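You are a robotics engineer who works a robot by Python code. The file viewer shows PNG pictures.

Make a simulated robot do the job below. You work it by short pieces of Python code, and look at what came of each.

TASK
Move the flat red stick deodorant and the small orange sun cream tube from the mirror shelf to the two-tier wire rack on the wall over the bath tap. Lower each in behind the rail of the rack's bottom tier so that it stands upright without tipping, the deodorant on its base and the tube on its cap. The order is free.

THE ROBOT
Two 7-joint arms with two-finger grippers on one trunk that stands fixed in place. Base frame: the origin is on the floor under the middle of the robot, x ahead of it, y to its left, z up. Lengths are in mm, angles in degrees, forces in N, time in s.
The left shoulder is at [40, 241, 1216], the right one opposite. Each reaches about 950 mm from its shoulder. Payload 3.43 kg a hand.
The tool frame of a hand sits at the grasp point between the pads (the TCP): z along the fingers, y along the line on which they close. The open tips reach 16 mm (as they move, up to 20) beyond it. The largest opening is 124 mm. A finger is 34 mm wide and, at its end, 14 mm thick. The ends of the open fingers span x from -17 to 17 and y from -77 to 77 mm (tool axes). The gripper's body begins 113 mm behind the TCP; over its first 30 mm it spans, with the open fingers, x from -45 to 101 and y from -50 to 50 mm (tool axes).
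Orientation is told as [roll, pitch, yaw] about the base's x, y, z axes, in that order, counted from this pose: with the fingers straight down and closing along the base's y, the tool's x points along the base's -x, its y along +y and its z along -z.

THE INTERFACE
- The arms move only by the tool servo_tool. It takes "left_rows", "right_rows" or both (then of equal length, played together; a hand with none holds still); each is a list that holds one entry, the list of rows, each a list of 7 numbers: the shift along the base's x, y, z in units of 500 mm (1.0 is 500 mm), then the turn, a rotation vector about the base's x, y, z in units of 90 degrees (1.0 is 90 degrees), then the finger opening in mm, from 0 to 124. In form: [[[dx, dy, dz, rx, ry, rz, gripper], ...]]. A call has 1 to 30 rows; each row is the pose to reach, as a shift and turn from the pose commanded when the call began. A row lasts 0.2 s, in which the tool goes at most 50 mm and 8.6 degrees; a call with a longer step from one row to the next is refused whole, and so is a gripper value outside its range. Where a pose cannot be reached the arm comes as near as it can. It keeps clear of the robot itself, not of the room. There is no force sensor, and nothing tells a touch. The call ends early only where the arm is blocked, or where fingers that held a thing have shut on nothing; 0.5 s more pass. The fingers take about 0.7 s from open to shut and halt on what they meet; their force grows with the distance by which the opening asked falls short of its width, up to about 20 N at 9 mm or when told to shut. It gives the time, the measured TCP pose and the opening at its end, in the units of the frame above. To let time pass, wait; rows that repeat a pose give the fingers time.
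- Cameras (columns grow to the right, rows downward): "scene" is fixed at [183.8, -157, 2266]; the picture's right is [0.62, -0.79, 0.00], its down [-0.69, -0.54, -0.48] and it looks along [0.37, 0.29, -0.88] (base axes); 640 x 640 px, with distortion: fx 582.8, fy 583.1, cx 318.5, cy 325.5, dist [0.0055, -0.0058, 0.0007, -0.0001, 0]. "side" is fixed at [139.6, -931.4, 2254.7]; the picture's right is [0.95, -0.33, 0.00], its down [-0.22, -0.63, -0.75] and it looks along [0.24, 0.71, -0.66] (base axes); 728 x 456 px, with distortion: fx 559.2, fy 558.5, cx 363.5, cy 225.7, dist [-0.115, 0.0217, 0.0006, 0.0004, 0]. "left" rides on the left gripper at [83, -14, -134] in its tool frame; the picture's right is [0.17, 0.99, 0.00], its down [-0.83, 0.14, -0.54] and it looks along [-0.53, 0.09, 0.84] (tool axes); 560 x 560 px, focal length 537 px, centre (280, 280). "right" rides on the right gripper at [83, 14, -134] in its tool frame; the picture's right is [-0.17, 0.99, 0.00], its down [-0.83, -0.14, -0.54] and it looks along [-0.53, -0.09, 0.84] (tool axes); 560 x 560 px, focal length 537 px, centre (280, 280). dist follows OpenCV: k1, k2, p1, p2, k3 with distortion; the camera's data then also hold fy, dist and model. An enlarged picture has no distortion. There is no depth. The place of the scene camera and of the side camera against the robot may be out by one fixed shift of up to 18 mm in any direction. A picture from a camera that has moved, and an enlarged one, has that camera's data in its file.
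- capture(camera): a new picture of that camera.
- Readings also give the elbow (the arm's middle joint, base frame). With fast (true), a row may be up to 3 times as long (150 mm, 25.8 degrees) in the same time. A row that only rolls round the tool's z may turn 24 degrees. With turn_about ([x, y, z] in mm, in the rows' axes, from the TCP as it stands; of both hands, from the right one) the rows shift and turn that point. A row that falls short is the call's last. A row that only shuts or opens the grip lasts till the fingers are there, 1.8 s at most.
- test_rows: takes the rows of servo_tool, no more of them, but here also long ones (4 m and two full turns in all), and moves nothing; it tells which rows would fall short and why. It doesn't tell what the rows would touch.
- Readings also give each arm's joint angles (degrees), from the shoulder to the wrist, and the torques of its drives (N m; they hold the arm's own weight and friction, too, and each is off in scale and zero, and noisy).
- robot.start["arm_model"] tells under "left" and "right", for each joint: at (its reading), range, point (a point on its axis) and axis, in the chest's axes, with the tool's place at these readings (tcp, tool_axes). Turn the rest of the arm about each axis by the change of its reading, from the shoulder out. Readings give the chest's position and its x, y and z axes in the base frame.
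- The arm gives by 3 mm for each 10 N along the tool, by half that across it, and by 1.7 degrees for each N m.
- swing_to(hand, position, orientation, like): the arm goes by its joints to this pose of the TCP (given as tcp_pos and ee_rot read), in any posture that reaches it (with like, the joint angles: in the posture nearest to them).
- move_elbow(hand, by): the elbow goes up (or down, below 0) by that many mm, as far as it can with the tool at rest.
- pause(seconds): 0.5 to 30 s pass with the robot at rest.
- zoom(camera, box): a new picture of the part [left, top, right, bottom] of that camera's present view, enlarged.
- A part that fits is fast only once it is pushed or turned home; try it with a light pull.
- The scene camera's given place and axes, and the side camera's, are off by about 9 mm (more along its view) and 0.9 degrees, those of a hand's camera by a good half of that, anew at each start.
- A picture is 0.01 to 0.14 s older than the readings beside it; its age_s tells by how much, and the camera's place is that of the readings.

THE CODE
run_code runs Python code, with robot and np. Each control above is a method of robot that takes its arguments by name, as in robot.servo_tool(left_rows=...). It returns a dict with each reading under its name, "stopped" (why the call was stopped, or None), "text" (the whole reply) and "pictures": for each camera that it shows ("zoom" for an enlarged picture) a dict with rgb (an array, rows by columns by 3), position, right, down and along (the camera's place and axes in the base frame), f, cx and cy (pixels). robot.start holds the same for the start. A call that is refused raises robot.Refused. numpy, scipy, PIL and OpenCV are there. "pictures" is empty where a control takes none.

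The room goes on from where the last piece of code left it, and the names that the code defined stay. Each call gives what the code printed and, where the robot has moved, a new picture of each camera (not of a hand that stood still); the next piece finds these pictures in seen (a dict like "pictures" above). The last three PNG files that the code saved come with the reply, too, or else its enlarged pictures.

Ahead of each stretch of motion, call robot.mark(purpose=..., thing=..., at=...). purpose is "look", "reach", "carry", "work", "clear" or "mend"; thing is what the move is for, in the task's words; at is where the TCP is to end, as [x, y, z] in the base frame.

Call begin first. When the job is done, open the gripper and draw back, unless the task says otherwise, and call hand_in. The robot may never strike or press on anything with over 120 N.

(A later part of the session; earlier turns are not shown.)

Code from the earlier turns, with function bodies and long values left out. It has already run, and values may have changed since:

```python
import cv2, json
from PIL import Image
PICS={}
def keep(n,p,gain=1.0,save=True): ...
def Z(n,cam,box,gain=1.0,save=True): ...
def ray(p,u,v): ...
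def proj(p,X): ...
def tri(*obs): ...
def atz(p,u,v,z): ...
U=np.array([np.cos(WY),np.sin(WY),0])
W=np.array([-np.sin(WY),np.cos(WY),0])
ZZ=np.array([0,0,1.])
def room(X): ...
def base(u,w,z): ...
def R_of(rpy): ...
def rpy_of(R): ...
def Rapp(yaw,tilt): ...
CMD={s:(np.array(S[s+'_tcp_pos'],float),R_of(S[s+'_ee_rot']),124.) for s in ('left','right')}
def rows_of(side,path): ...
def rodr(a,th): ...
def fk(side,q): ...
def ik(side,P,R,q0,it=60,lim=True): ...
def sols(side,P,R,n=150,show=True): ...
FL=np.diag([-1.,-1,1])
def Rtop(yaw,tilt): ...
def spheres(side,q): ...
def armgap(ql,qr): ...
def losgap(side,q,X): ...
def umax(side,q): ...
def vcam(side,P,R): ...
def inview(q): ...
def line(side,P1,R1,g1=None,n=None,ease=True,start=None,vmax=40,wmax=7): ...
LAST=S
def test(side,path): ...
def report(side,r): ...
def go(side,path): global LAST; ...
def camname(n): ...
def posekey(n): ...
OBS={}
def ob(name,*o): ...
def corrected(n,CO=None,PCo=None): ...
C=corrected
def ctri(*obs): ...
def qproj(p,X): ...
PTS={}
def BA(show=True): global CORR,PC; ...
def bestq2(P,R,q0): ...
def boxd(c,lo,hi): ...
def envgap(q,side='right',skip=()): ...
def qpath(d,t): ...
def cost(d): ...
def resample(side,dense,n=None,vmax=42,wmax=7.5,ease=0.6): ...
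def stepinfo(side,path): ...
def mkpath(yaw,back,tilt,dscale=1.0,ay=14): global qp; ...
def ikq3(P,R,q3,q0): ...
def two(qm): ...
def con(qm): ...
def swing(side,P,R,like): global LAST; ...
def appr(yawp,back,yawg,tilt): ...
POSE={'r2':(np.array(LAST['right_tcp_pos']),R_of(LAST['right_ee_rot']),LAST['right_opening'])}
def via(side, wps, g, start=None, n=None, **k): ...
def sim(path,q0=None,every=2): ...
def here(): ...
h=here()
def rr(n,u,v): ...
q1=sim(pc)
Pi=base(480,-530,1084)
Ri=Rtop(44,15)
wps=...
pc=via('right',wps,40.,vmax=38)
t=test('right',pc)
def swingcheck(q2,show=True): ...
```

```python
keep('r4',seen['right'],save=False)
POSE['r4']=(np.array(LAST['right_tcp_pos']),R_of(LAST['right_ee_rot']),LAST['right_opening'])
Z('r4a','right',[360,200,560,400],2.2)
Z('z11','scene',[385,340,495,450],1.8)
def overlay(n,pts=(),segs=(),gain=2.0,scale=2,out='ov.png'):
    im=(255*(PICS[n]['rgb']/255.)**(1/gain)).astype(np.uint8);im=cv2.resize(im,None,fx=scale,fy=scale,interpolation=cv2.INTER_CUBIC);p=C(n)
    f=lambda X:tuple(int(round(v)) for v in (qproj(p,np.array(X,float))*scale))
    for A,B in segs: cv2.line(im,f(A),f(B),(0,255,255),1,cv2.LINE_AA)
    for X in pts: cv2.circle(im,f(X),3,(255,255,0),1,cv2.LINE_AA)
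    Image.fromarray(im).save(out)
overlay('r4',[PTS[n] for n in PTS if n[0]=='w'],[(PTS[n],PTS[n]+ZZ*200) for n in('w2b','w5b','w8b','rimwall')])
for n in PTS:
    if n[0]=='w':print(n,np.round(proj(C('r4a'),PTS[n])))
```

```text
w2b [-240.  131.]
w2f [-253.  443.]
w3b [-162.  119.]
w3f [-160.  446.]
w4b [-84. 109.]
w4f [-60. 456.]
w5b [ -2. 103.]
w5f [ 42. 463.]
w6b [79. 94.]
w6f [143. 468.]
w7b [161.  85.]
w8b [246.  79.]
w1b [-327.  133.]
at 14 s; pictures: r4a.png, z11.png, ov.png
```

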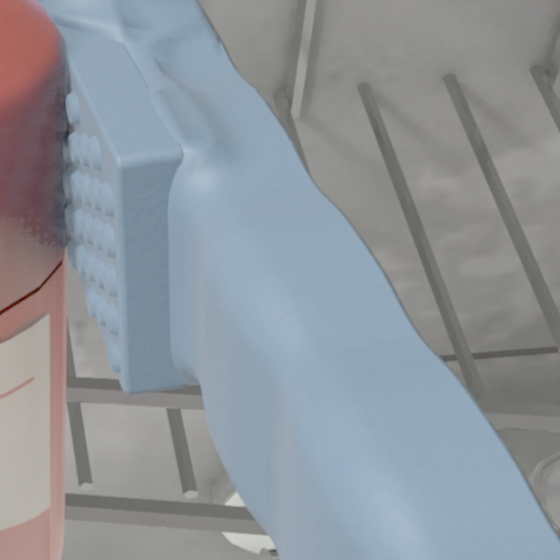

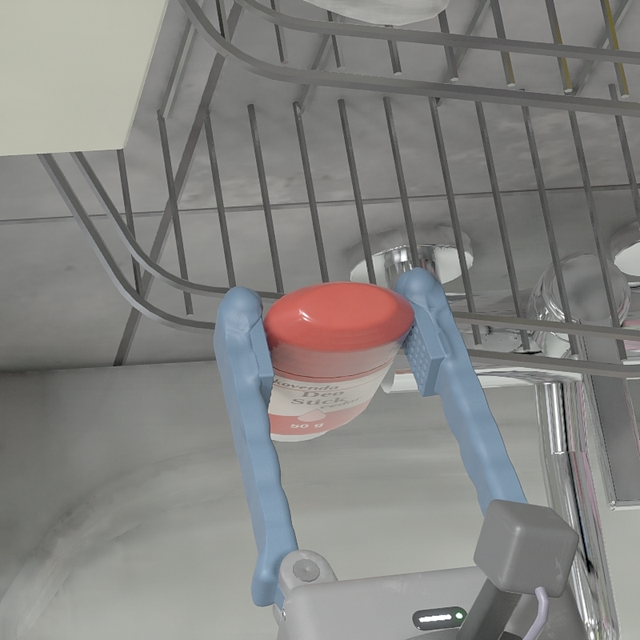

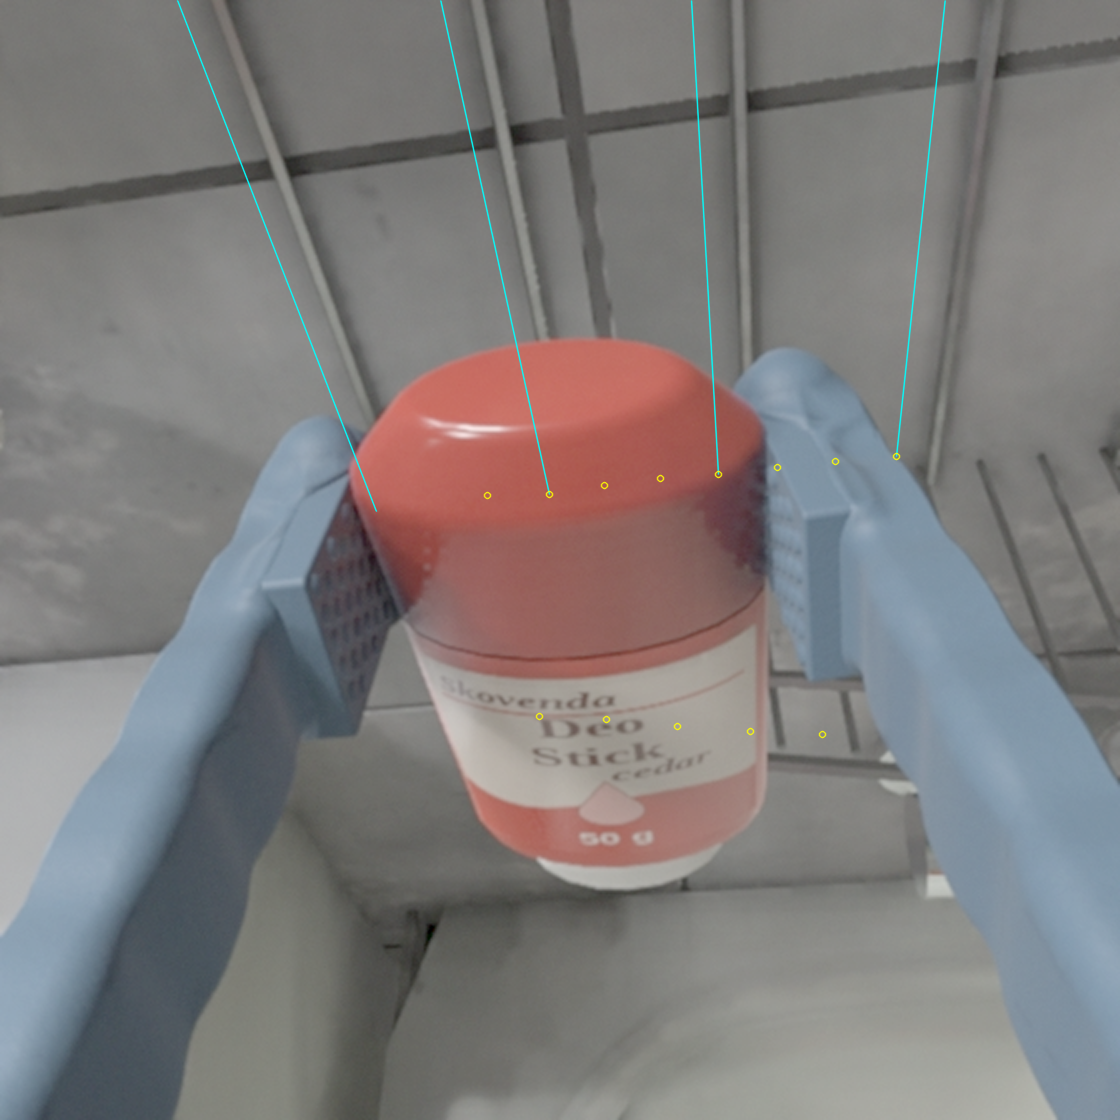

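```python
for n,uv in {'w5f':(86,484),'w6f':(191,494),'w8b':(281,95),'w9b':(363,86),'w10b':(449,77),'w11b':(536,70)}.items(): ob(n,('r4a',*uv))
ob('w9b',('r0b',96,398),('z11',478,101));ob('w10b',('r0b',61,420),('z11',525,106));ob('w11b',('r0b',27,441))
del OBS['w9b']['z11'],OBS['w10b']['z11'],OBS['w8b']['z3']
ob('grout',('r4',287,63),('r0b',358,503))
ob('grout2',('r0b',292,97),('r1a',372,422),('z3',170,327))
def virt(new,n,frm,to):
    (Pa,Ra,_),(Pb,Rb,_)=POSE[frm],POSE[to];T=Rb@Ra.T;p=dict(PICS[n])
    p.update(position=Pb+T@(p['position']-Pa),right=T@p['right'],down=T@p['down'],along=T@p['along']);PICS[new]=p
virt('z11v','z11','r4','r3')
ob('drop',('z11v',318,408),('r3a',287,338));ob('50g',('z11v',307,426),('r3a',304,416))
ob('labTR',('r3a',497,118));ob('labTL',('r3a',27,156));ob('labBR',('r3a',498,310))
BA()
```

```text
shR [ 542.   163.3 1237.8] room [ 516.2 -232.3 1237.8] [1.8, 0.3, 1.0, 0.9]
shRf [ 529.3  153.2 1237.1] room [ 500.  -231.7 1237.1] [3.1, 2.0, 0.7, 1.0]
shL [ 283.7  459.1 1235.4] room [ 515.3  160.4 1235.4] [0.1, 0.0]
drop [ 509.6  303.8 1282.8] room [ 583.9 -105.1 1282.8] [1.8, 1.5, 1.5, 1.1, 0.6, 0.6]
50g [ 510.2  304.  1262.4] room [ 584.5 -105.2 1262.4] [0.8, 0.2, 1.6, 0.9, 1.4, 1.1]
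flower [ 527.6  222.8 1262.2] room [ 544.4 -177.9 1262.2] [0.4, 0.4, 0.2, 0.1]
crimpA [ 307.1  441.1 1326.7] room [ 521.2  131.4 1326.7] [0.7, 0.3]
crimpB [ 348.7  449.1 1327.9] room [ 557.8  110.2 1327.9] [0.9, 0.4]
tdrop [ 331.4  435.1 1284.6] room [ 535.6  111.  1284.6] [0.1, 0.0]
w2b [823.9  43.2 924.9] room [ 650.1 -507.9  924.9] [0.5, 1.2, 1.4]
w2f [751.7 -19.1 926.4] room [ 554.8 -507.5  926.4] [0.5, 1.5, 1.4]
w3b [838.   29.1 925.3] room [ 651.5 -527.8  925.3] [0.8, 0.7, 0.8]
w3f [762.4 -35.9 927. ] room [ 551.8 -527.3  927. ] [0.1, 0.1]
w4b [850.7  14.1 926.1] room [ 651.3 -547.5  926.1] [0.4, 0.4, 0.3]
w4f [772.9 -53.6 926.5] room [ 548.1 -547.5  926.5] [0.4, 1.1, 1.2]
w5b [863.6  -1.6 925.9] room [ 650.8 -567.8  925.9] [0.7, 0.4, 0.8]
w5f [783.6 -70.9 926.2] room [ 544.9 -567.6  926.2] [0.6, 0.9, 0.2, 0.2]
w6b [877.4 -16.2 925.8] room [ 651.5 -587.9  925.8] [0.3, 0.2, 0.3]
w6f [794.8 -88.1 925. ] room [ 542. -588.  925.] [2.0, 0.9, 1.2]
w7b [890.2 -31.3 926. ] room [ 651.3 -607.6  926. ] [0.6, 0.5, 0.4]
w8b [902.6 -46.5 927.1] room [ 650.7 -627.3  927.1] [0.9, 0.9, 1.1]
cab [ 665.3    0.3 1219.9] room [ 502.3 -436.2 1219.9] [1.0, 1.3]
t2f [ 749.9  -19.8 1174.9] room [ 552.9 -506.9 1174.9] [0.3, 0.4]
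t3f [ 760.7  -36.9 1174.6] room [ 549.9 -527.  1174.6] [0.2, 0.2]
t4f [ 771.3  -54.3 1174.7] room [ 546.5 -547.  1174.7] [0.4, 0.6]
t5f [ 782.8  -71.7 1173.5] room [ 543.7 -567.7 1173.5] [0.8, 1.1]
75cond [ 920.8 -180.1  964.2] room [ 576.8 -740.   964.2] [0.0, 0.0]
condL [ 916.  -142.8 1141.6] room [ 597.6 -708.7 1141.6] [0.5, 0.5]
condR [ 943.6 -206.9 1130.6] room [ 576.4 -775.2 1130.6] [0.5, 0.5]
drain [ 687.3 -331.2  256.8] room [ 301.4 -700.8  256.8] [0.6, 0.7]
overflow [398.  313.8 846.5] room [506.3 -24.3 846.5] [0.6, 0.6, 0.5]
labTR [ 522.   280.6 1312.2] room [ 578.  -130.7 1312.2] [1.7, 1.1, 1.1, 1.0, 0.9]
labTL [ 512.5  330.5 1310.2] room [ 603.6  -86.8 1310.2] [0.7, 0.5, 1.3, 1.5]
labBR [ 522.6  281.  1272.8] room [ 578.8 -130.8 1272.8] [0.6, 1.2, 0.9, 0.6, 0.5]
labBL [ 510.1  329.1 1275.8] room [ 600.9  -86.2 1275.8] [1.5, 1.1, 0.9]
w1b [809.6  59.3 927.3] room [ 650.  -486.4  927.3] [0.0, 0.0]
railwall [781.6  87.7 966.8] room [ 647.4 -446.6  966.8] [0.4, 0.4]
rimwall [781.3  87.6 927.5] room [ 647.1 -446.4  927.5] [0.2, 0.2]
r50 [ 526.9  222.6 1251.5] room [ 543.7 -177.7 1251.5] [0.3, 1.1, 1.4, 0.8]
padL2 [ 417.7  311.5 1343.5] room [ 519.6  -39.  1343.5] [0.5, 0.7]
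padR2 [ 440.3  242.5 1343.7] room [ 491.3 -105.8 1343.7] [1.1, 38.8, 3.6]
w9b [913.8 -61.7 929.2] room [ 649.2 -646.1  929.2] [0.1, 0.2]
w10b [926.7 -76.7 929.7] room [ 649.1 -665.9  929.7] [0.2, 0.5]
w11b [941.  -91.5 928.2] room [ 650.2 -686.4  928.2] [0.4, 0.9]
grout [ 835.5   29.  1063.4] room [ 649.6 -526.2 1063.4] [1.6, 1.1]
grout2 [839.1  30.1 807. ] room [ 653.  -527.8  807. ] [0.8, 0.6, 0.5]
{'scene': [7.98, -1.42, -19.43, -0.01, -0.39, 0.47], 'side': [-0.0, -0.0, -0.0, 0.0, -0.0, -0.0], 'left': [-3.16, 3.79, 4.85, -0.38, -0.08, 0.04], 'right': [-2.16, -0.34, 6.62, 0.06, 0.32, -0.54]}
at 14 s; pictures: none, as the robot has not moved
```

```python
del OBS['padR2']['z10']
h=here()
wps=[(*h,44,15),(545,-537,1081,44,15),(588,-539,1074,44,15),(595,-539,1058,44,15),(595,-539,1034,44,15)]
p=via('right',wps,40.,vmax=22);stepinfo('right',p);sim(p,every=1);t=test('right',p)
if 'every row' in t['text']:
    robot.mark(purpose='carry',thing='flat red stick deodorant',at=base(595,-539,1016).tolist())
    r=go('right',p)
```

```text
rows 10 max step 19.1 0.0
0 [ 485.7 -530.8 1084. ] [  67.   44.  -68.   97. -125.   26.    6.] 0.0 env 97 dish arm 455 [ 304. -476. 1115.]
1 [ 498.  -532.4 1083.7] [  68.   43.  -69.   95. -123.   26.    5.] 0.0 env 96 dish arm 453 [ 312. -467. 1116.]
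2 [ 517.  -534.6 1082.9] [  69.   40.  -70.   91. -121.   25.    3.] 0.0 env 97 dish arm 451 [ 324. -453. 1118.]
3 [ 536.1 -536.4 1081.7] [  70.   37.  -71.   87. -119.   24.    1.] 0.0 env 98 dish arm 448 [ 336. -437. 1120.]
4 [ 555.1 -537.6 1080.2] [  71.   34.  -72.   83. -116.   23.   -2.] 0.0 env 99 dish arm 445 [ 347. -421. 1122.]
5 [ 574.1 -538.6 1078. ] [  72.   31.  -73.   78. -112.   22.   -5.] 0.0 env 100 dish arm 442 [ 357. -404. 1125.]
6 [ 591.1 -539.  1070.6] [  73.   28.  -73.   74. -108.   21.   -9.] 0.0 env 100 dish arm 439 [ 365. -387. 1124.]
7 [ 595.  -539.  1052.2] [  71.   27.  -74.   72. -106.   20.  -12.] 0.0 env 99 dish arm 438 [ 365. -381. 1115.]
8 [ 595.  -539.  1039.7] [  70.   27.  -74.   71. -105.   18.  -14.] 0.0 env 99 dish arm 437 [ 363. -379. 1109.]
9 [ 595. -539. 1034.] [  70.   27.  -74.   71. -104.   18.  -15.] 0.0 env 99 dish arm 437 [ 363. -378. 1106.]
TEST: every row is in reach
t 16.8 stopped stopped in row 10 (right hand): the held thing left the tool; the commanded pose is now the measured one | tcp [803.0, -18.6, 1034.0] room [ 593.8 -540.9 1034. ] rot [-0.2, 75.3, -136.0] open 39.8 
 q [68.9, 26.5, -72.1, 70.5, -103.7, 18.7, -16.5] elbow [360.9, -377.5, 1100.7] 
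 tq [25.0, -0.39, 9.14, 1.7, -0.06, -1.08, -0.24]
 err [ 0.3 -2.2  0. ] [ 0.25 -0.18  0.19]
clock: 16.8
left_tcp_pos: [269.4, 319.1, 1555.6]
left_ee_rot: [-18.0, -13.6, 30.2]
left_opening: 123.9
left_joint angles: [12.9, 143.8, 38.6, 73.8, -93.0, 153.1, 170.6]
left_joint torques: [2.45, 8.8, 4.13, -4.16, -0.05, -0.19, 0.06]
left_elbow: [-4.6, 439.4, 1523.3]
right_tcp_pos: [803.0, -18.6, 1034.0]
right_ee_rot: [-0.2, 75.3, -136.0]
right_opening: 39.8
right_joint angles: [68.9, 26.5, -72.1, 70.5, -103.7, 18.7, -16.5]
right_joint torques: [25.0, -0.39, 9.14, 1.7, -0.06, -1.08, -0.24]
right_elbow: [360.9, -377.5, 1100.7]
right joints allow a turn about the tool's z of: [240.0, -160.0]
chest position: [0.1, 0.5, 1215.5]
chest axes: [[1.0, 0.0, 0.0], [0.0, 1.0, 0.0], [0.0, 0.0, 1.0]]
stopped in row 10 (right hand): the held thing left the tool; the commanded pose is now the measured one
at 17 s; pictures: scene, right, side
```

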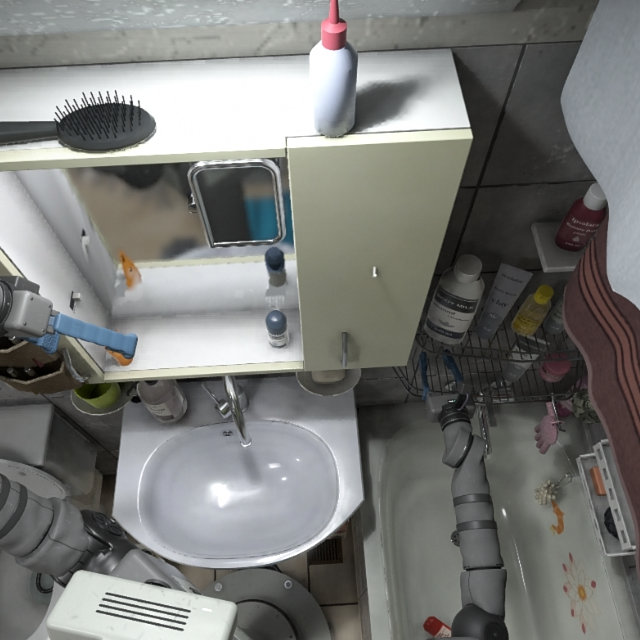

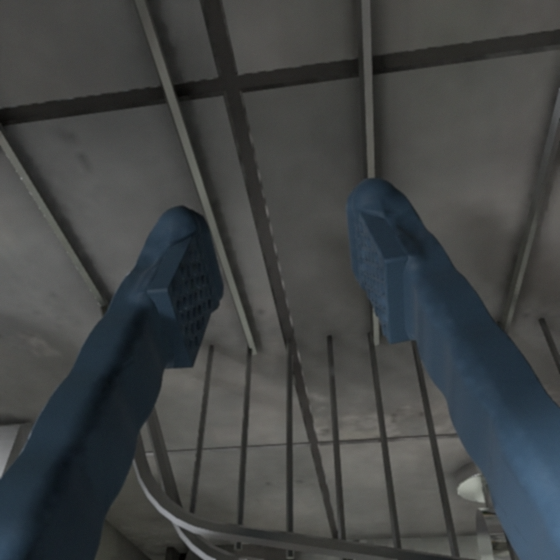

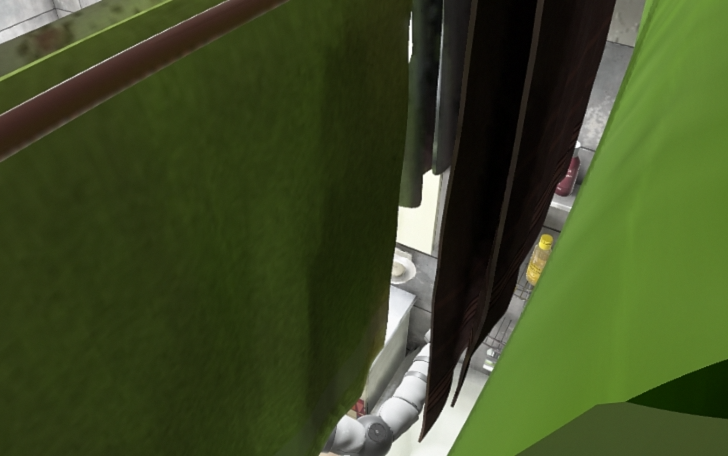

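```python
keep('r5',seen['right'],save=False);keep('sc5',seen['scene'],save=False)
POSE['r5']=(np.array(LAST['right_tcp_pos']),R_of(LAST['right_ee_rot']),LAST['right_opening'])
CMD['right']=(POSE['r5'][0],POSE['r5'][1],40.)
Z('z12','scene',[380,530,490,640],1.5)
Z('sd1','side',[310,370,430,456],1.0)
keep('sc6',robot.capture(camera='scene')['pictures']['scene'],1.3)
for z in (260,280,300,400,560):X=atz(C('sc5'),437,627,z);print(X,room(X),np.linalg.norm(X-[40,-241,1216]))
```

```text
[ 426.  -415.2  260. ] [  49.1 -592.8  260. ] 1045.5991775054147
[ 423.6 -412.8  280. ] [  48.9 -589.5  280. ] 1026.0410323179087
[ 421.2 -410.4  300. ] [  48.6 -586.1  300. ] 1006.5116988887909
[ 409.2 -398.1  400. ] [  47.7 -568.9  400. ] 909.3102055954283
[ 389.9 -378.6  560. ] [  45.9 -541.5  560. ] 756.1083057340397
at 18 s; pictures: z12.png, sd1.png, sc6.png
```

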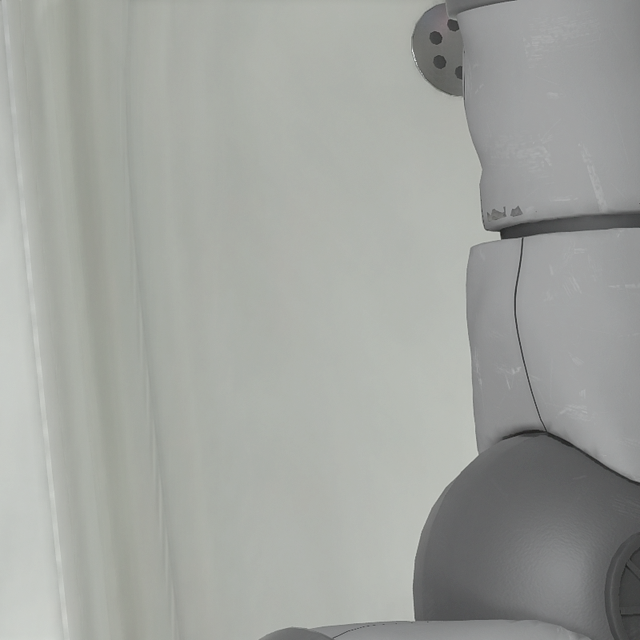

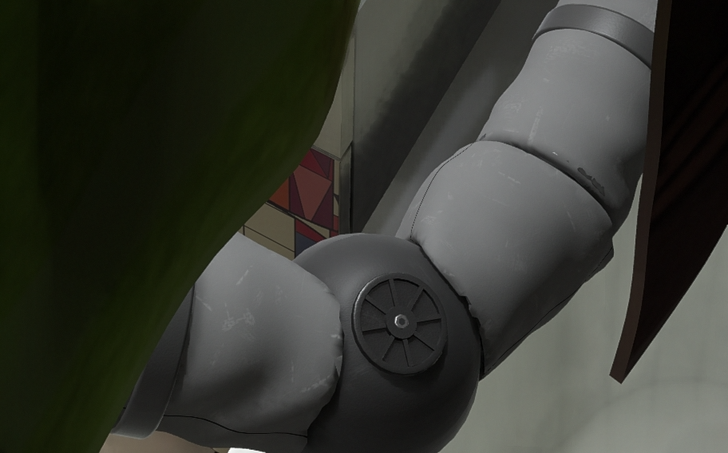

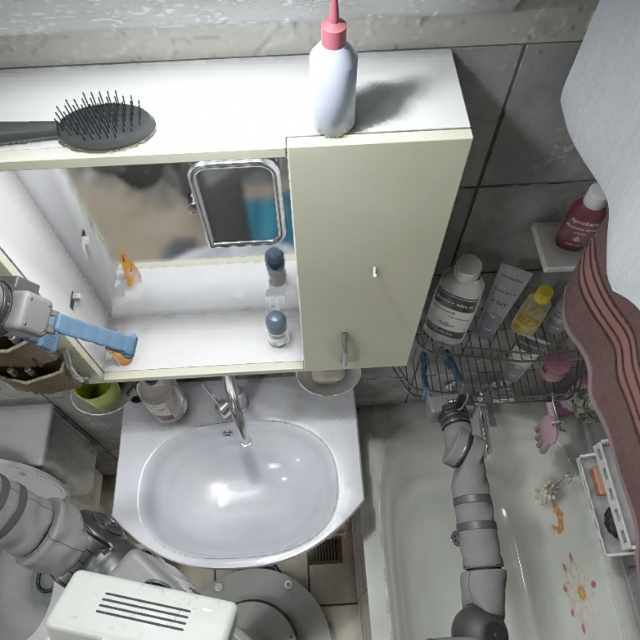

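```python
Z('r5a','right',[190,300,400,510],2.0)
Z('r5b','right',[120,400,280,560],2.0)
Z('r5c','right',[280,400,440,560],2.0)
```

```text
at 18 s; pictures: r5a.png, r5b.png, r5c.png
```

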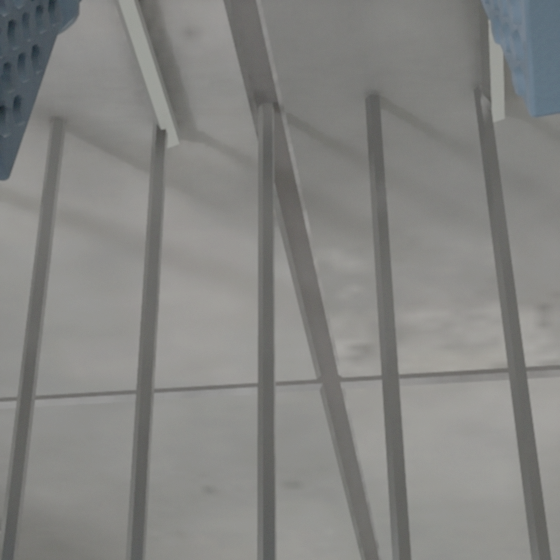

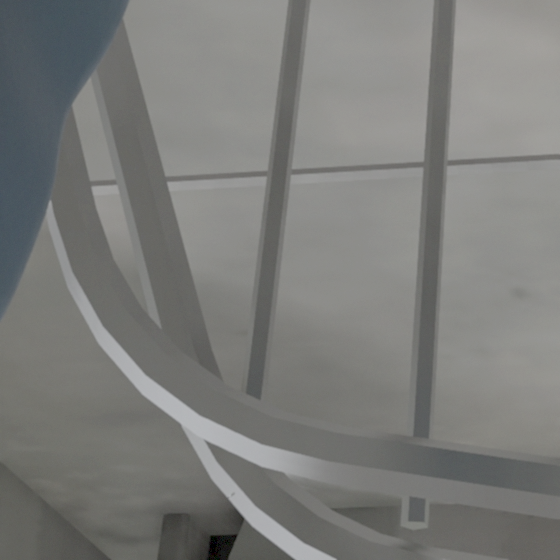

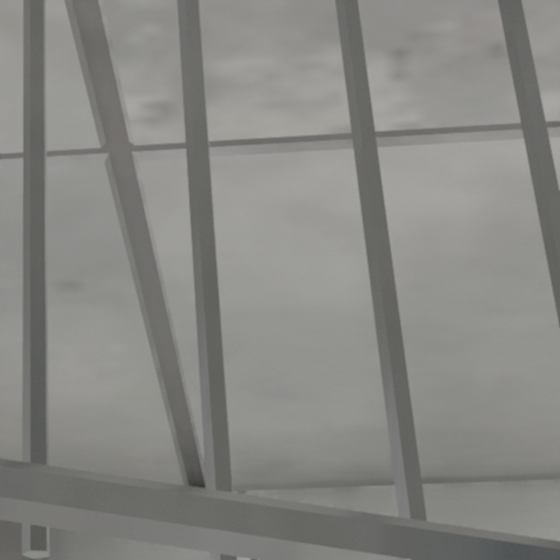

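```python
for n,uv in {'w1b':(57,121),'w2b':(160,128),'w3b':(266,106),'w4b':(372,98),'w5b':(481,91),'grout2':(329,381)}.items(): ob(n,('r5a',*uv))
ob('w2f',('r5b',415,525));ob('w3f',('r5c',36,555));ob('grout',('r5',229,86));ob('w9b',('r5',541,320))
del OBS['w2b']
BA()
for uv in [(300,452),(420,462),(540,482)]:
    print([room(atz(C('r5b'),*uv,z)) for z in (960,970,980)])
for uv in [(100,390),(180,395)]:
    print([room(atz(C('r4a'),*uv,z)) for z in (960,970,980)])
for uv in [(100,498),(400,545)]:
    print([room(atz(C('r5c'),*uv,z)) for z in (960,970,980)])
```

```text
shR [ 542.5  163.3 1237. ] room [ 516.6 -232.6 1237. ] [2.2, 0.4, 0.8, 1.0]
shRf [ 529.8  153.2 1236.3] room [ 500.4 -232.  1236.3] [2.4, 1.9, 0.6, 0.9]
shL [ 284.1  459.6 1233.9] room [ 516.   160.5 1233.9] [0.3, 0.1]
drop [ 510.   303.9 1281.9] room [ 584.3 -105.3 1281.9] [1.4, 1.5, 1.6, 1.3, 0.2, 0.6]
50g [ 510.6  304.1 1261.5] room [ 584.9 -105.4 1261.5] [1.0, 0.4, 1.5, 1.1, 1.8, 1.1]
flower [ 528.   222.9 1261.5] room [ 544.7 -178.1 1261.5] [0.4, 0.4, 0.1, 0.2]
crimpA [ 307.9  442.  1324.6] room [ 522.3  131.6 1324.6] [1.0, 0.4]
crimpB [ 349.5  449.8 1326.2] room [ 558.8  110.2 1326.2] [0.8, 0.4]
tdrop [ 332.   435.6 1282.9] room [ 536.4  111.  1282.9] [0.0, 0.0]
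w2f [750.2 -19.3 928.2] room [ 553.5 -506.7  928.2] [0.8, 1.4, 0.8, 0.2]
w3b [835.3  28.8 928.5] room [ 649.3 -526.2  928.5] [1.1, 1.0, 1.0, 0.4]
w3f [760.5 -36.7 928.8] room [ 549.9 -526.6  928.8] [1.8, 1.6, 0.8]
w4b [848.1  13.8 928.9] room [ 649.1 -545.9  928.9] [0.6, 0.5, 0.7, 0.4]
w4f [771.3 -53.6 928.5] room [ 546.9 -546.5  928.5] [0.4, 0.9, 1.0]
w5b [860.4  -1.6 929.4] room [ 648.3 -565.7  929.4] [1.1, 1.2, 0.9, 0.4]
w5f [782.6 -70.9 927.7] room [ 544.1 -566.9  927.7] [0.3, 0.7, 0.2, 0.2]
w6b [875.  -16.4 928.2] room [ 649.7 -586.4  928.2] [0.4, 0.4, 0.5]
w6f [793.7 -88.1 926.4] room [ 541.2 -587.2  926.4] [1.9, 0.7, 0.9]
w7b [887.8 -31.3 928.5] room [ 649.5 -606.1  928.5] [0.7, 0.7, 0.5]
w8b [900.8 -46.6 928.8] room [ 649.3 -626.2  928.8] [0.8, 0.5, 0.7]
cab [ 665.8    0.6 1219.4] room [ 502.9 -436.3 1219.4] [1.0, 1.3]
t2f [ 749.8  -19.6 1174.9] room [ 553.  -506.7 1174.9] [0.2, 0.3]
t3f [ 760.6  -36.7 1174.6] room [ 550.  -526.7 1174.6] [0.0, 0.1]
t4f [ 771.2  -54.  1174.7] room [ 546.6 -546.7 1174.7] [0.6, 0.8]
t5f [ 782.7  -71.4 1173.6] room [ 543.9 -567.3 1173.6] [1.0, 1.3]
75cond [ 918.9 -179.6  966. ] room [ 575.7 -738.4  966. ] [0.0, 0.0]
condL [ 915.  -142.3 1142.3] room [ 597.2 -707.7 1142.3] [0.4, 0.3]
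condR [ 942.6 -206.2 1131.4] room [ 576.1 -774.  1131.4] [0.3, 0.3]
drain [ 684.5 -330.8  263.2] room [ 299.6 -698.8  263.2] [0.2, 0.3]
overflow [398.1 313.6 845.3] room [506.2 -24.5 845.3] [0.2, 0.7, 0.7]
labTR [ 522.6  280.6 1311.3] room [ 578.5 -131.1 1311.3] [1.9, 0.7, 1.2, 0.8, 1.0]
labTL [ 512.9  330.7 1309.5] room [ 604.   -86.9 1309.5] [0.6, 0.4, 1.2, 1.3]
labBR [ 523.1  281.  1272. ] room [ 579.2 -131.1 1272. ] [0.4, 0.9, 0.6, 0.4, 0.5]
labBL [ 510.4  329.3 1275. ] room [ 601.2  -86.4 1275. ] [1.4, 0.9, 0.8]
w1b [809.3  59.2 928.2] room [ 649.6 -486.2  928.2] [1.1, 1.2, 1.0]
railwall [779.7  87.2 968.9] room [ 645.7 -445.7  968.9] [0.5, 0.6]
rimwall [779.4  87.1 929.8] room [ 645.4 -445.6  929.8] [0.0, 0.0]
r50 [ 527.4  222.7 1250.8] room [ 544.1 -177.9 1250.8] [0.2, 1.4, 1.3, 0.4]
padL2 [ 419.2  313.1 1340.1] room [ 521.8  -38.7 1340.1] [0.3, 0.4]
padR2 [ 444.3  241.8 1337.4] room [ 494.  -109.  1337.4] [1.1, 1.7]
w9b [912.3 -61.5 930.4] room [ 648.2 -644.9  930.4] [0.4, 0.6, 1.5]
w10b [925.1 -76.6 931. ] room [ 648.  -664.7  931. ] [0.4, 0.8]
w11b [939.3 -91.3 929.6] room [ 649.  -685.1  929.6] [0.6, 1.3]
grout [ 835.1   29.2 1063.4] room [ 649.4 -525.9 1063.4] [1.4, 1.0, 0.1]
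grout2 [835.6  29.7 811.7] room [ 650.1 -525.8  811.7] [0.5, 0.3, 1.1, 0.5]
{'scene': [9.82, -5.77, -17.69, -0.22, -0.47, 0.43], 'side': [-0.0, 0.0, 0.0, 0.0, 0.0, 0.0], 'left': [-2.73, 3.53, 5.37, -0.39, -0.13, 0.03], 'right': [-1.92, -0.13, 6.73, 0.09, 0.3, -0.57]}
[array([ 551.3, -502.4,  960. ]), array([ 548.1, -505.3,  970. ]), array([ 544.9, -508.3,  980. ])]
[array([ 550. , -514.1,  960. ]), array([ 546.9, -516.5,  970. ]), array([ 543.7, -518.8,  980. ])]
[array([ 547.9, -525.7,  960. ]), array([ 544.9, -527.3,  970. ]), array([ 541.9, -529. ,  980. ])]
[array([ 543.9, -569.5,  960. ]), array([ 536.6, -568.5,  970. ]), array([ 529.6, -567.5,  980. ])]
[array([ 541.4, -583.6,  960. ]), array([ 534.4, -582.1,  970. ]), array([ 527.3, -580.5,  980. ])]
[array([ 546.2, -536.8,  960. ]), array([ 543.3, -537.9,  970. ]), array([ 540.3, -539. ,  980. ])]
[array([ 541.5, -563.4,  960. ]), array([ 538.9, -562.9,  970. ]), array([ 536.2, -562.6,  980. ])]
at 18 s; pictures: none, as the robot has not moved
```

```python
h=here()
wps=[(*h,44,15),(500,-543,1036,44,18),(380,-565,1000,44,48),(260,-590,900,44,82)]
p=via('right',wps,124.,vmax=38);p=[(P,R,40. if P@U>560 else 124.) for P,R,g in p];stepinfo('right',p);sim(p);t=test('right',p)
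if 'every row' in t['text']:
    robot.mark(purpose='mend',thing='flat red stick deodorant (find it in the bath)',at=p[-1][0].tolist())
    r=go('right',p)
```

```text
rows 14 max step 36.0 7.1
0 [ 583.1 -540.9 1034.6] [  69.   29.  -72.   73. -107.   19.  -13.] 0.0 env 101 dish arm 439 [ 356. -389. 1102.]
2 [ 523.8 -542.1 1036. ] [  67.   38.  -72.   86. -117.   22.   -2.] 0.0 env 102 dish arm 449 [ 326. -443. 1103.]
4 [ 455.1 -548.6 1029.3] [  69.   48.  -74.   97. -117.   32.   -2.] 0.0 env 121 dish arm 457 [ 295. -491. 1129.]
6 [ 407.5 -559.  1012.2] [  77.   51.  -79.   99. -114.   48.   -8.] 0.0 env 154 dish arm 459 [ 289. -507. 1164.]
8 [ 357.6 -569.4  988.3] [  83.   53.  -85.   99. -113.   63.  -15.] 0.0 env 171 basin arm 460 [ 286. -513. 1188.]
10 [ 306.6 -579.9  949.7] [  87.   52.  -92.   97. -114.   76.  -20.] 0.0 env 167 basin arm 459 [ 289. -511. 1201.]
12 [ 266.8 -588.5  908.2] [  88.   50.  -98.   94. -116.   84.  -25.] 0.0 env 169 basin arm 458 [ 297. -503. 1203.]
13 [ 260. -590.  900.] [  88.   50.  -99.   93. -116.   85.  -25.] 0.0 env 170 basin arm 457 [ 300. -501. 1202.]
TEST: every row is in reach
t 20.9 stopped None | tcp [582.7, -274.7, 899.8] room [ 259.5 -589.6  899.8] rot [0.0, 8.2, -136.1] open 123.6 
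 q [87.0, 49.8, -97.1, 93.1, -117.5, 86.3, -25.4] elbow [300.0, -499.7, 1197.5] 
 tq [21.5, -0.69, 9.31, -0.8, -0.31, -0.2, -0.19]
 err [-0.6  0.  -0.2] [ 0.14 -0.14 -0.1 ]
at 21 s; pictures: scene, right, side
```

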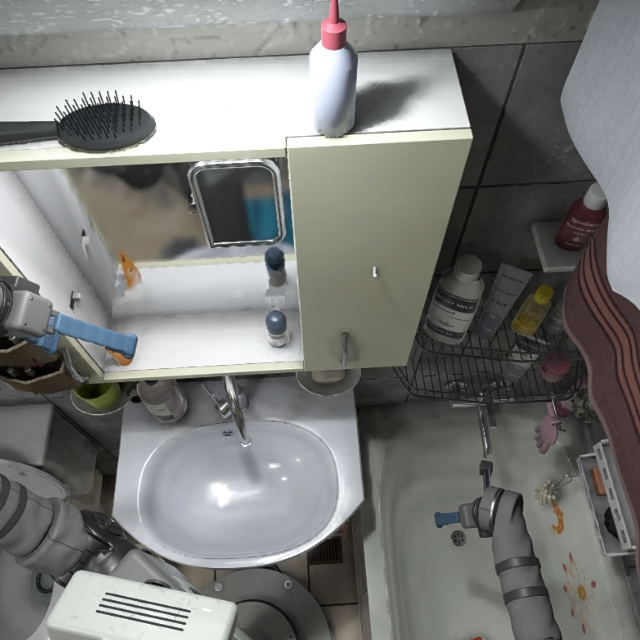

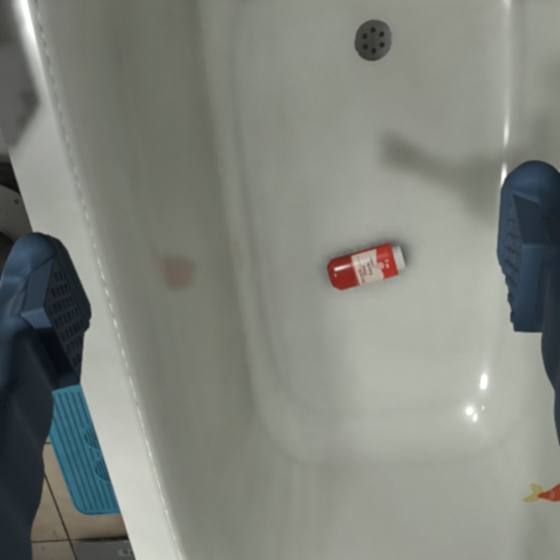

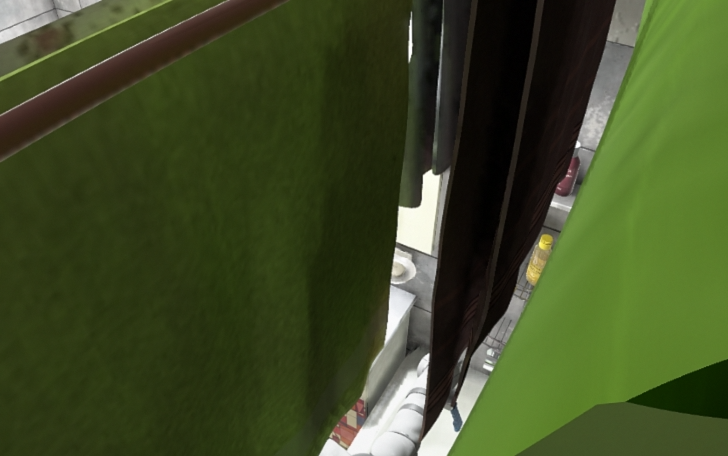

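```python
keep('r6',seen['right'],save=False);keep('sc7',seen['scene'],save=False)
POSE['r6']=(np.array(LAST['right_tcp_pos']),R_of(LAST['right_ee_rot']),LAST['right_opening'])
Z('r6a','right',[310,210,420,320],1.2)
ob('drain',('r6',373,40));BA(False);print('drain',PTS['drain'],room(PTS['drain']))
SH=np.array([40.1,-240.8,1215.5])
for z in (PTS['drain'][2]+15,):
    A=atz(C('r6'),329,276,z);B=atz(C('r6'),403,257,z);print(A,B,room(A),room(B),np.linalg.norm(A-B),np.linalg.norm(A-SH),np.linalg.norm((A+B)/2-SH))
Z('z13','scene',[500,340,640,580],1.5)
keep('r0x',PICS['s_right'],1.4)
```

```text
{'scene': [10.07, -5.42, -17.07, -0.2, -0.48, 0.44], 'side': [0.0, -0.0, 0.0, -0.0, 0.0, -0.0], 'left': [-2.71, 3.54, 5.91, -0.39, -0.12, 0.05], 'right': [-1.91, -0.1, 7.35, 0.09, 0.31, -0.55]}
drain [ 690.54029678 -331.54129849  243.62389129] [ 303.6 -703.3  243.6]
[ 383.5 -489.1  258.6] [ 476.4 -563.   258.6] [ -31.4 -620.7  258.6] [  -9.8 -737.4  258.6] 118.70812946045436 1046.5343090410365 1071.9179982629269
at 21 s; pictures: r6a.png, z13.png, r0x.png
```

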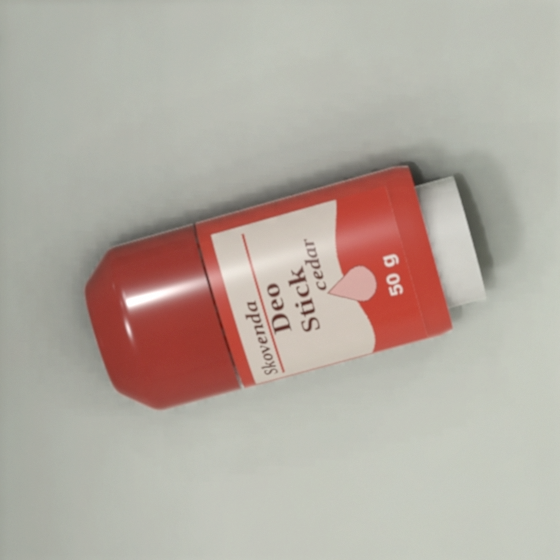

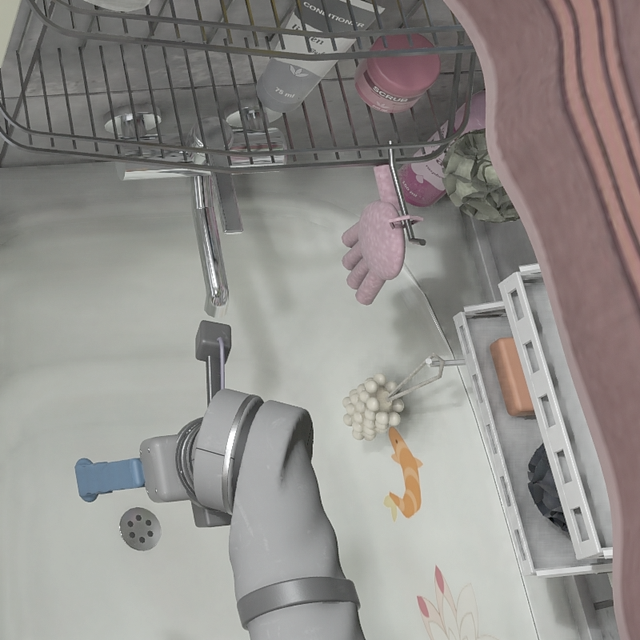

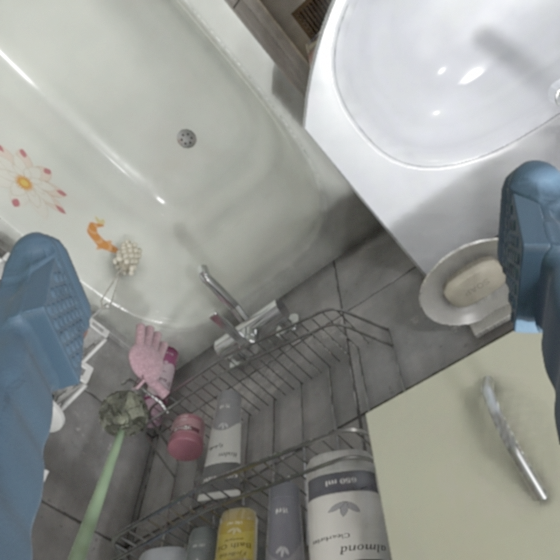

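```python
def wz(n,u,v):
    c,d=rr(n,u,v);return c[1:],d[1:]/np.linalg.norm(d[1:])
def cross(a,b):
    (c1,d1),(c2,d2)=wz(*a),wz(*b);t=np.linalg.solve(np.c_[d1,-d2],c2-c1);return np.round(c1+d1*t[0])
Z('r6b','right',[0,0,280,280],1.0)
Z('z14','scene',[320,380,580,640],1.0)
im=PICS['r6']['rgb'];lab=cv2.cvtColor(im,cv2.COLOR_RGB2LAB);lab[...,0]=cv2.createCLAHE(4,(4,4)).apply(lab[...,0]);Image.fromarray(cv2.resize(cv2.cvtColor(lab,cv2.COLOR_LAB2RGB),None,fx=2,fy=2,interpolation=cv2.INTER_CUBIC)).save('r6c.png')
Dm=(A+B)/2;d=(A-SH)/np.linalg.norm(A-SH)
yaw=np.degrees(np.arctan2(d[1],d[0]));tilt=np.degrees(np.arcsin(-d[2]));print(yaw,tilt)
test('right',line('right',A,Rtop(yaw,tilt),n=20))
```

```text
-35.86931783435556 66.11376958213648
TEST: right hand would fall short: row 16, 17, 18, 19, 20 (row 16: the arm is stretched; short by 36.0 mm and 4.0 degrees; no clear posture reaches the last pose from here)
at 21 s; pictures: scene, side, r6b.png, z14.png, r6c.png
```

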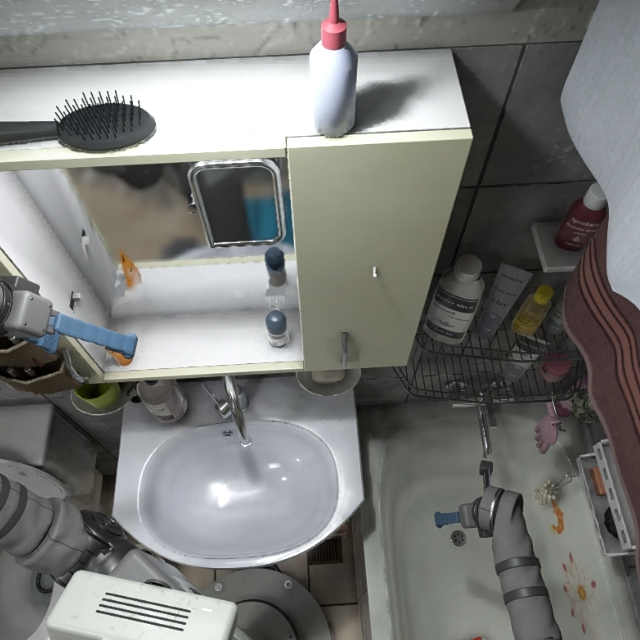

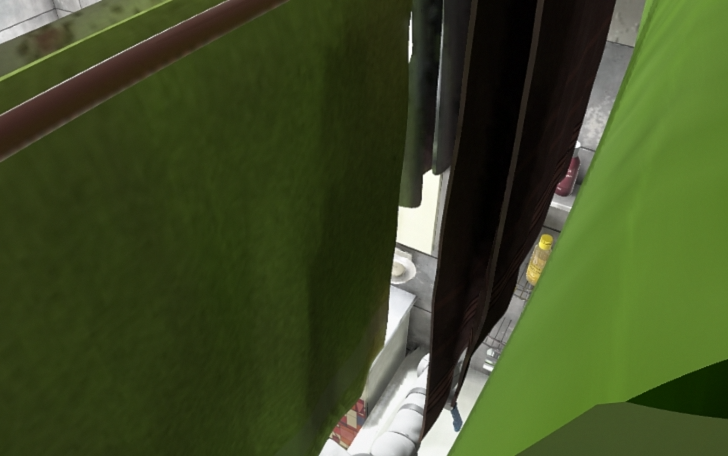

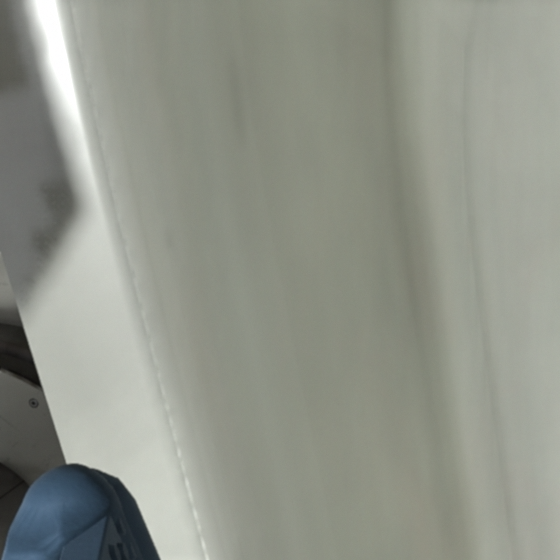

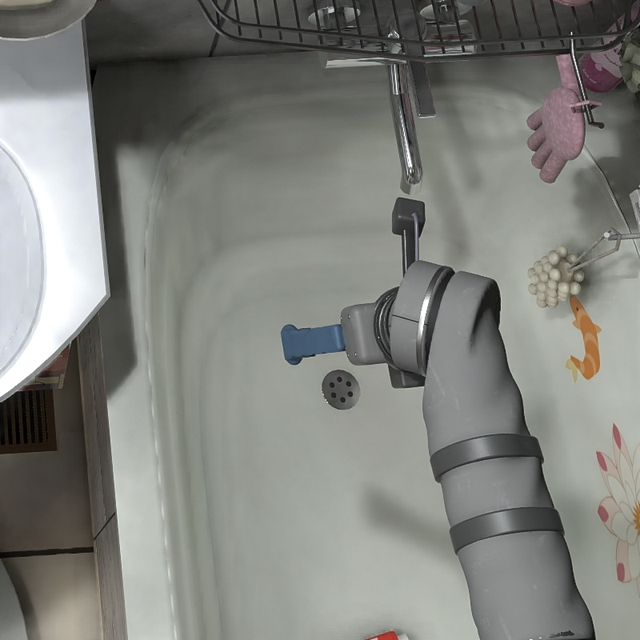

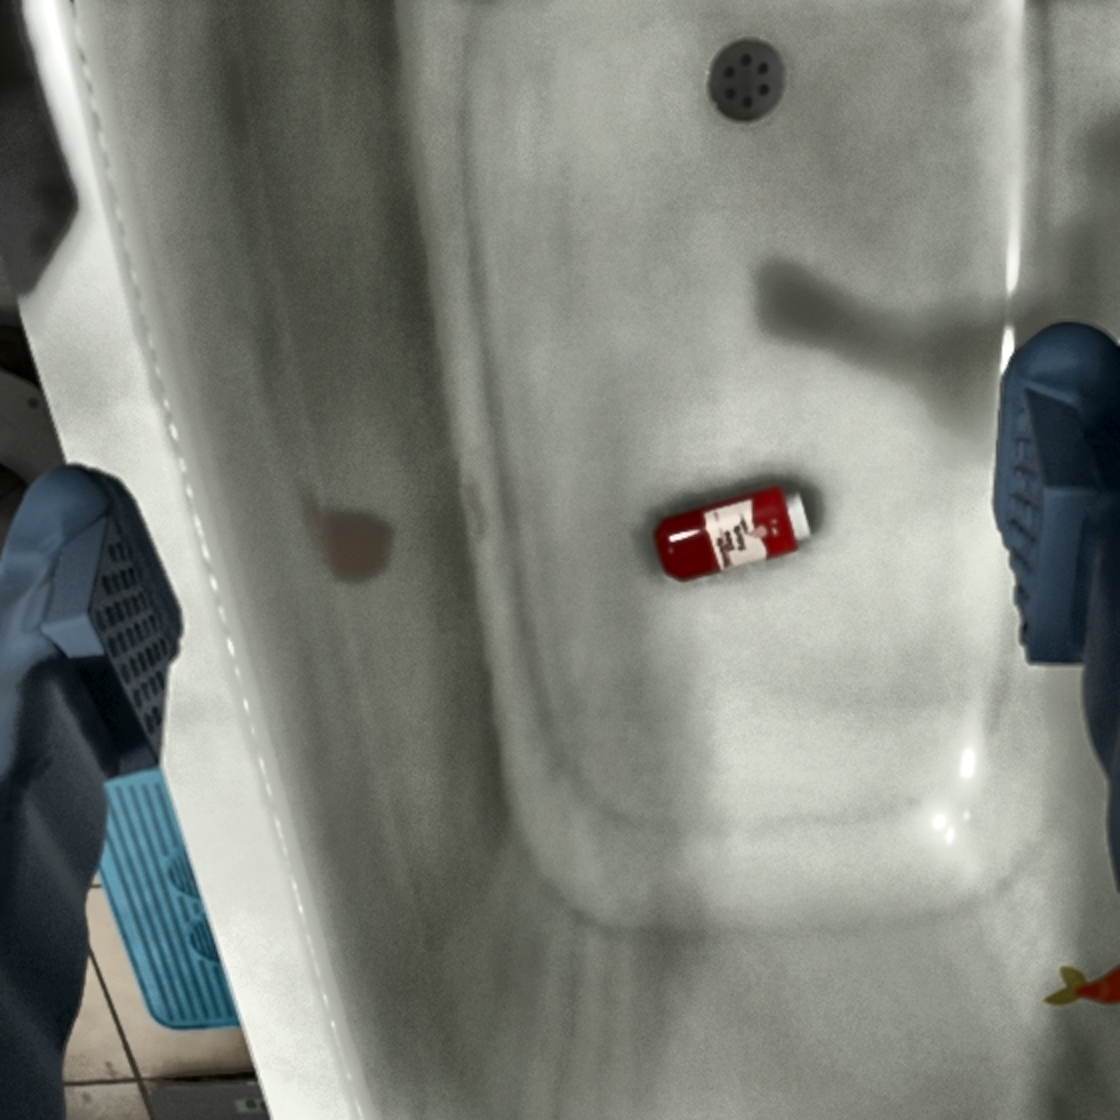

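```python
print('outer edge',cross(('r6b',66,462),('z14',120,560)),cross(('r6',137,558),('z14',126,630)))
print('inner edge',cross(('r6b',188,480),('z14',165,540)),cross(('r6',178,550),('z14',172,620)))
print('floor line',cross(('r6b',490,380),('z14',214,560)))
print('drain',cross(('r6',373,40),('z14',340,389)))
for z in (245,):
    for uv in [(232,60),(245,200),(262,330),(290,400),(350,414),(450,405),(495,330)]: print(room(atz(C('r6'),*uv,z)))
print('deo corner',room(ctri(('r6a',409,167),('z14',393,631))[0]))
for n,uv in [('s_scene',(105,122)),('s_scene',(30,131)),('s_scene',(155,122))]:print('brush',room(atz(C(n),*uv,1835)))
for w,z,tl in [(-480,330,80),(-480,315,78),(-500,330,75),(-480,345,85)]:
    P=base(-100,w,z);print(w,z,np.linalg.norm(P-SH));test('right',line('right',P,Rtop(-49,tl),n=20))
```

```text
outer edge [-364.  613.] [-364.  609.]
inner edge [-413.  612.] [-413.  604.]
floor line [-506.  263.]
drain [-702.  249.]
[ 298.9 -510.2  245. ]
[ 101.  -502.2  245. ]
[-127.5 -501.4  245. ]
[-276.7 -534.9  245. ]
[-317.4 -641.2  245. ]
[-312.7 -821.4  245. ]
[-163. -892.  245.]
deo corner [  14.8 -719.   256.8]
brush [ 535.   -38.6 1835. ]
brush [ 526.5   40.3 1835. ]
brush [ 531.6  -92.8 1835. ]
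-480 330 926.7359469537412
TEST: every row is in reach
-480 315 941.0789102813045
TEST: right hand would fall short: row 14, 15, 16, 17 (row 14: joint 5 at its end (1 is at the shoulder); short by 10.0 mm and 1.0 degrees; another posture of the arm reaches the last pose)
-500 330 932.8010688335648
TEST: right hand would fall short: row 13, 14, 15, 16, 17, 18, 19, 20 (row 13: joint 5 at its end (1 is at the shoulder); short by 8.0 mm and 1.0 degrees; another posture of the arm reaches the last pose)
-480 345 912.4141139725139
TEST: every row is in reach
at 21 s; pictures: scene, side
```

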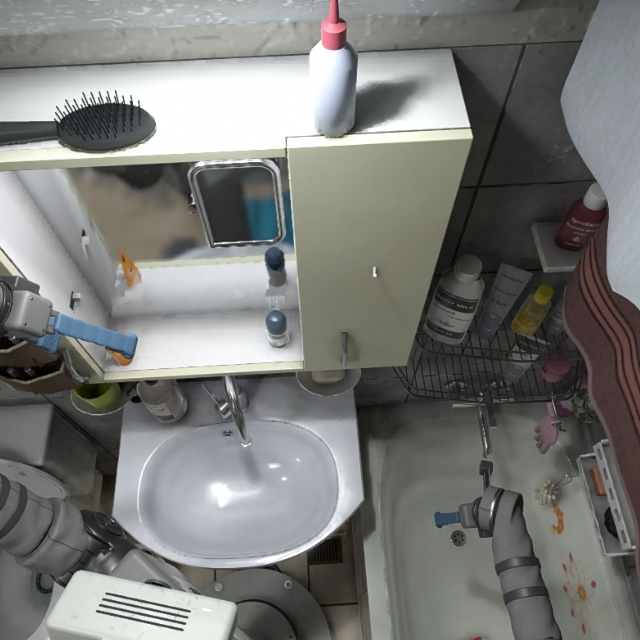

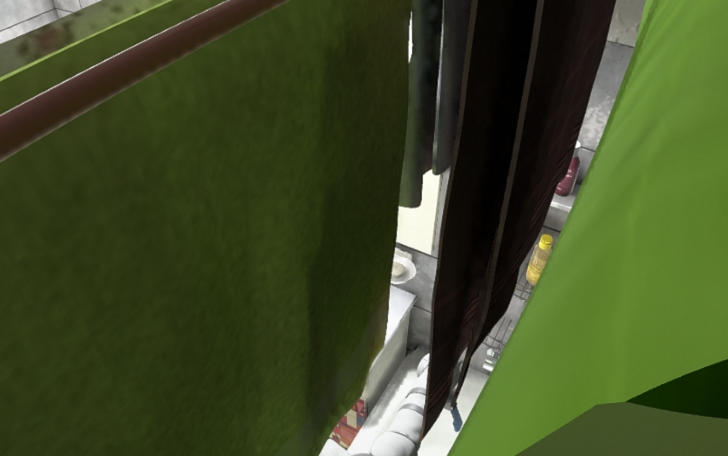

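```python
def crop(n,box,s,g=1.6):
    im=(255*(PICS[n]['rgb']/255.)**(1/g)).astype(np.uint8)[box[1]:box[3],box[0]:box[2]];return cv2.resize(im,None,fx=s,fy=s,interpolation=cv2.INTER_CUBIC)
Image.fromarray(np.vstack([crop('r3',(110,160,460,450),3,1.2),crop('r4',(110,160,460,450),3,2)])).save('cmp.png')
P,R,_=POSE['r2']
for n,a_,b_ in [('L rear top',(122,292),(120,277)),('L front top',(143,250),(153,228)),('L rear bot',(151,369),(123,318)),('R rear top',(429,266),(303,339)),('R front top',(411,203),(337,283)),('R rear bot',(437,334),(305,361))]:
    X,e=ctri(('r2',*a_),('z10',*b_));print(n,np.round(R.T@(X-P),1),e)
Z('r6d','right',[0,225,170,395],1.8);Z('r6e','right',[380,155,560,335],1.8)
```

```text
L rear top [ 16.1 -35.1 -23.1] [0.4, 0.4]
L front top [ 10.4 -38.4   7.5] [0.6, 0.6]
L rear bot [ -9.9 -36.7 -20.9] [0.1, 0.1]
R rear top [ 10.3  36.1 -19.7] [0.3, 0.3]
R front top [14.1 37.4  6.8] [0.3, 0.3]
R rear bot [ -7.3  36.4 -19. ] [3.4, 3.4]
at 21 s; pictures: cmp.png, r6d.png, r6e.png
```

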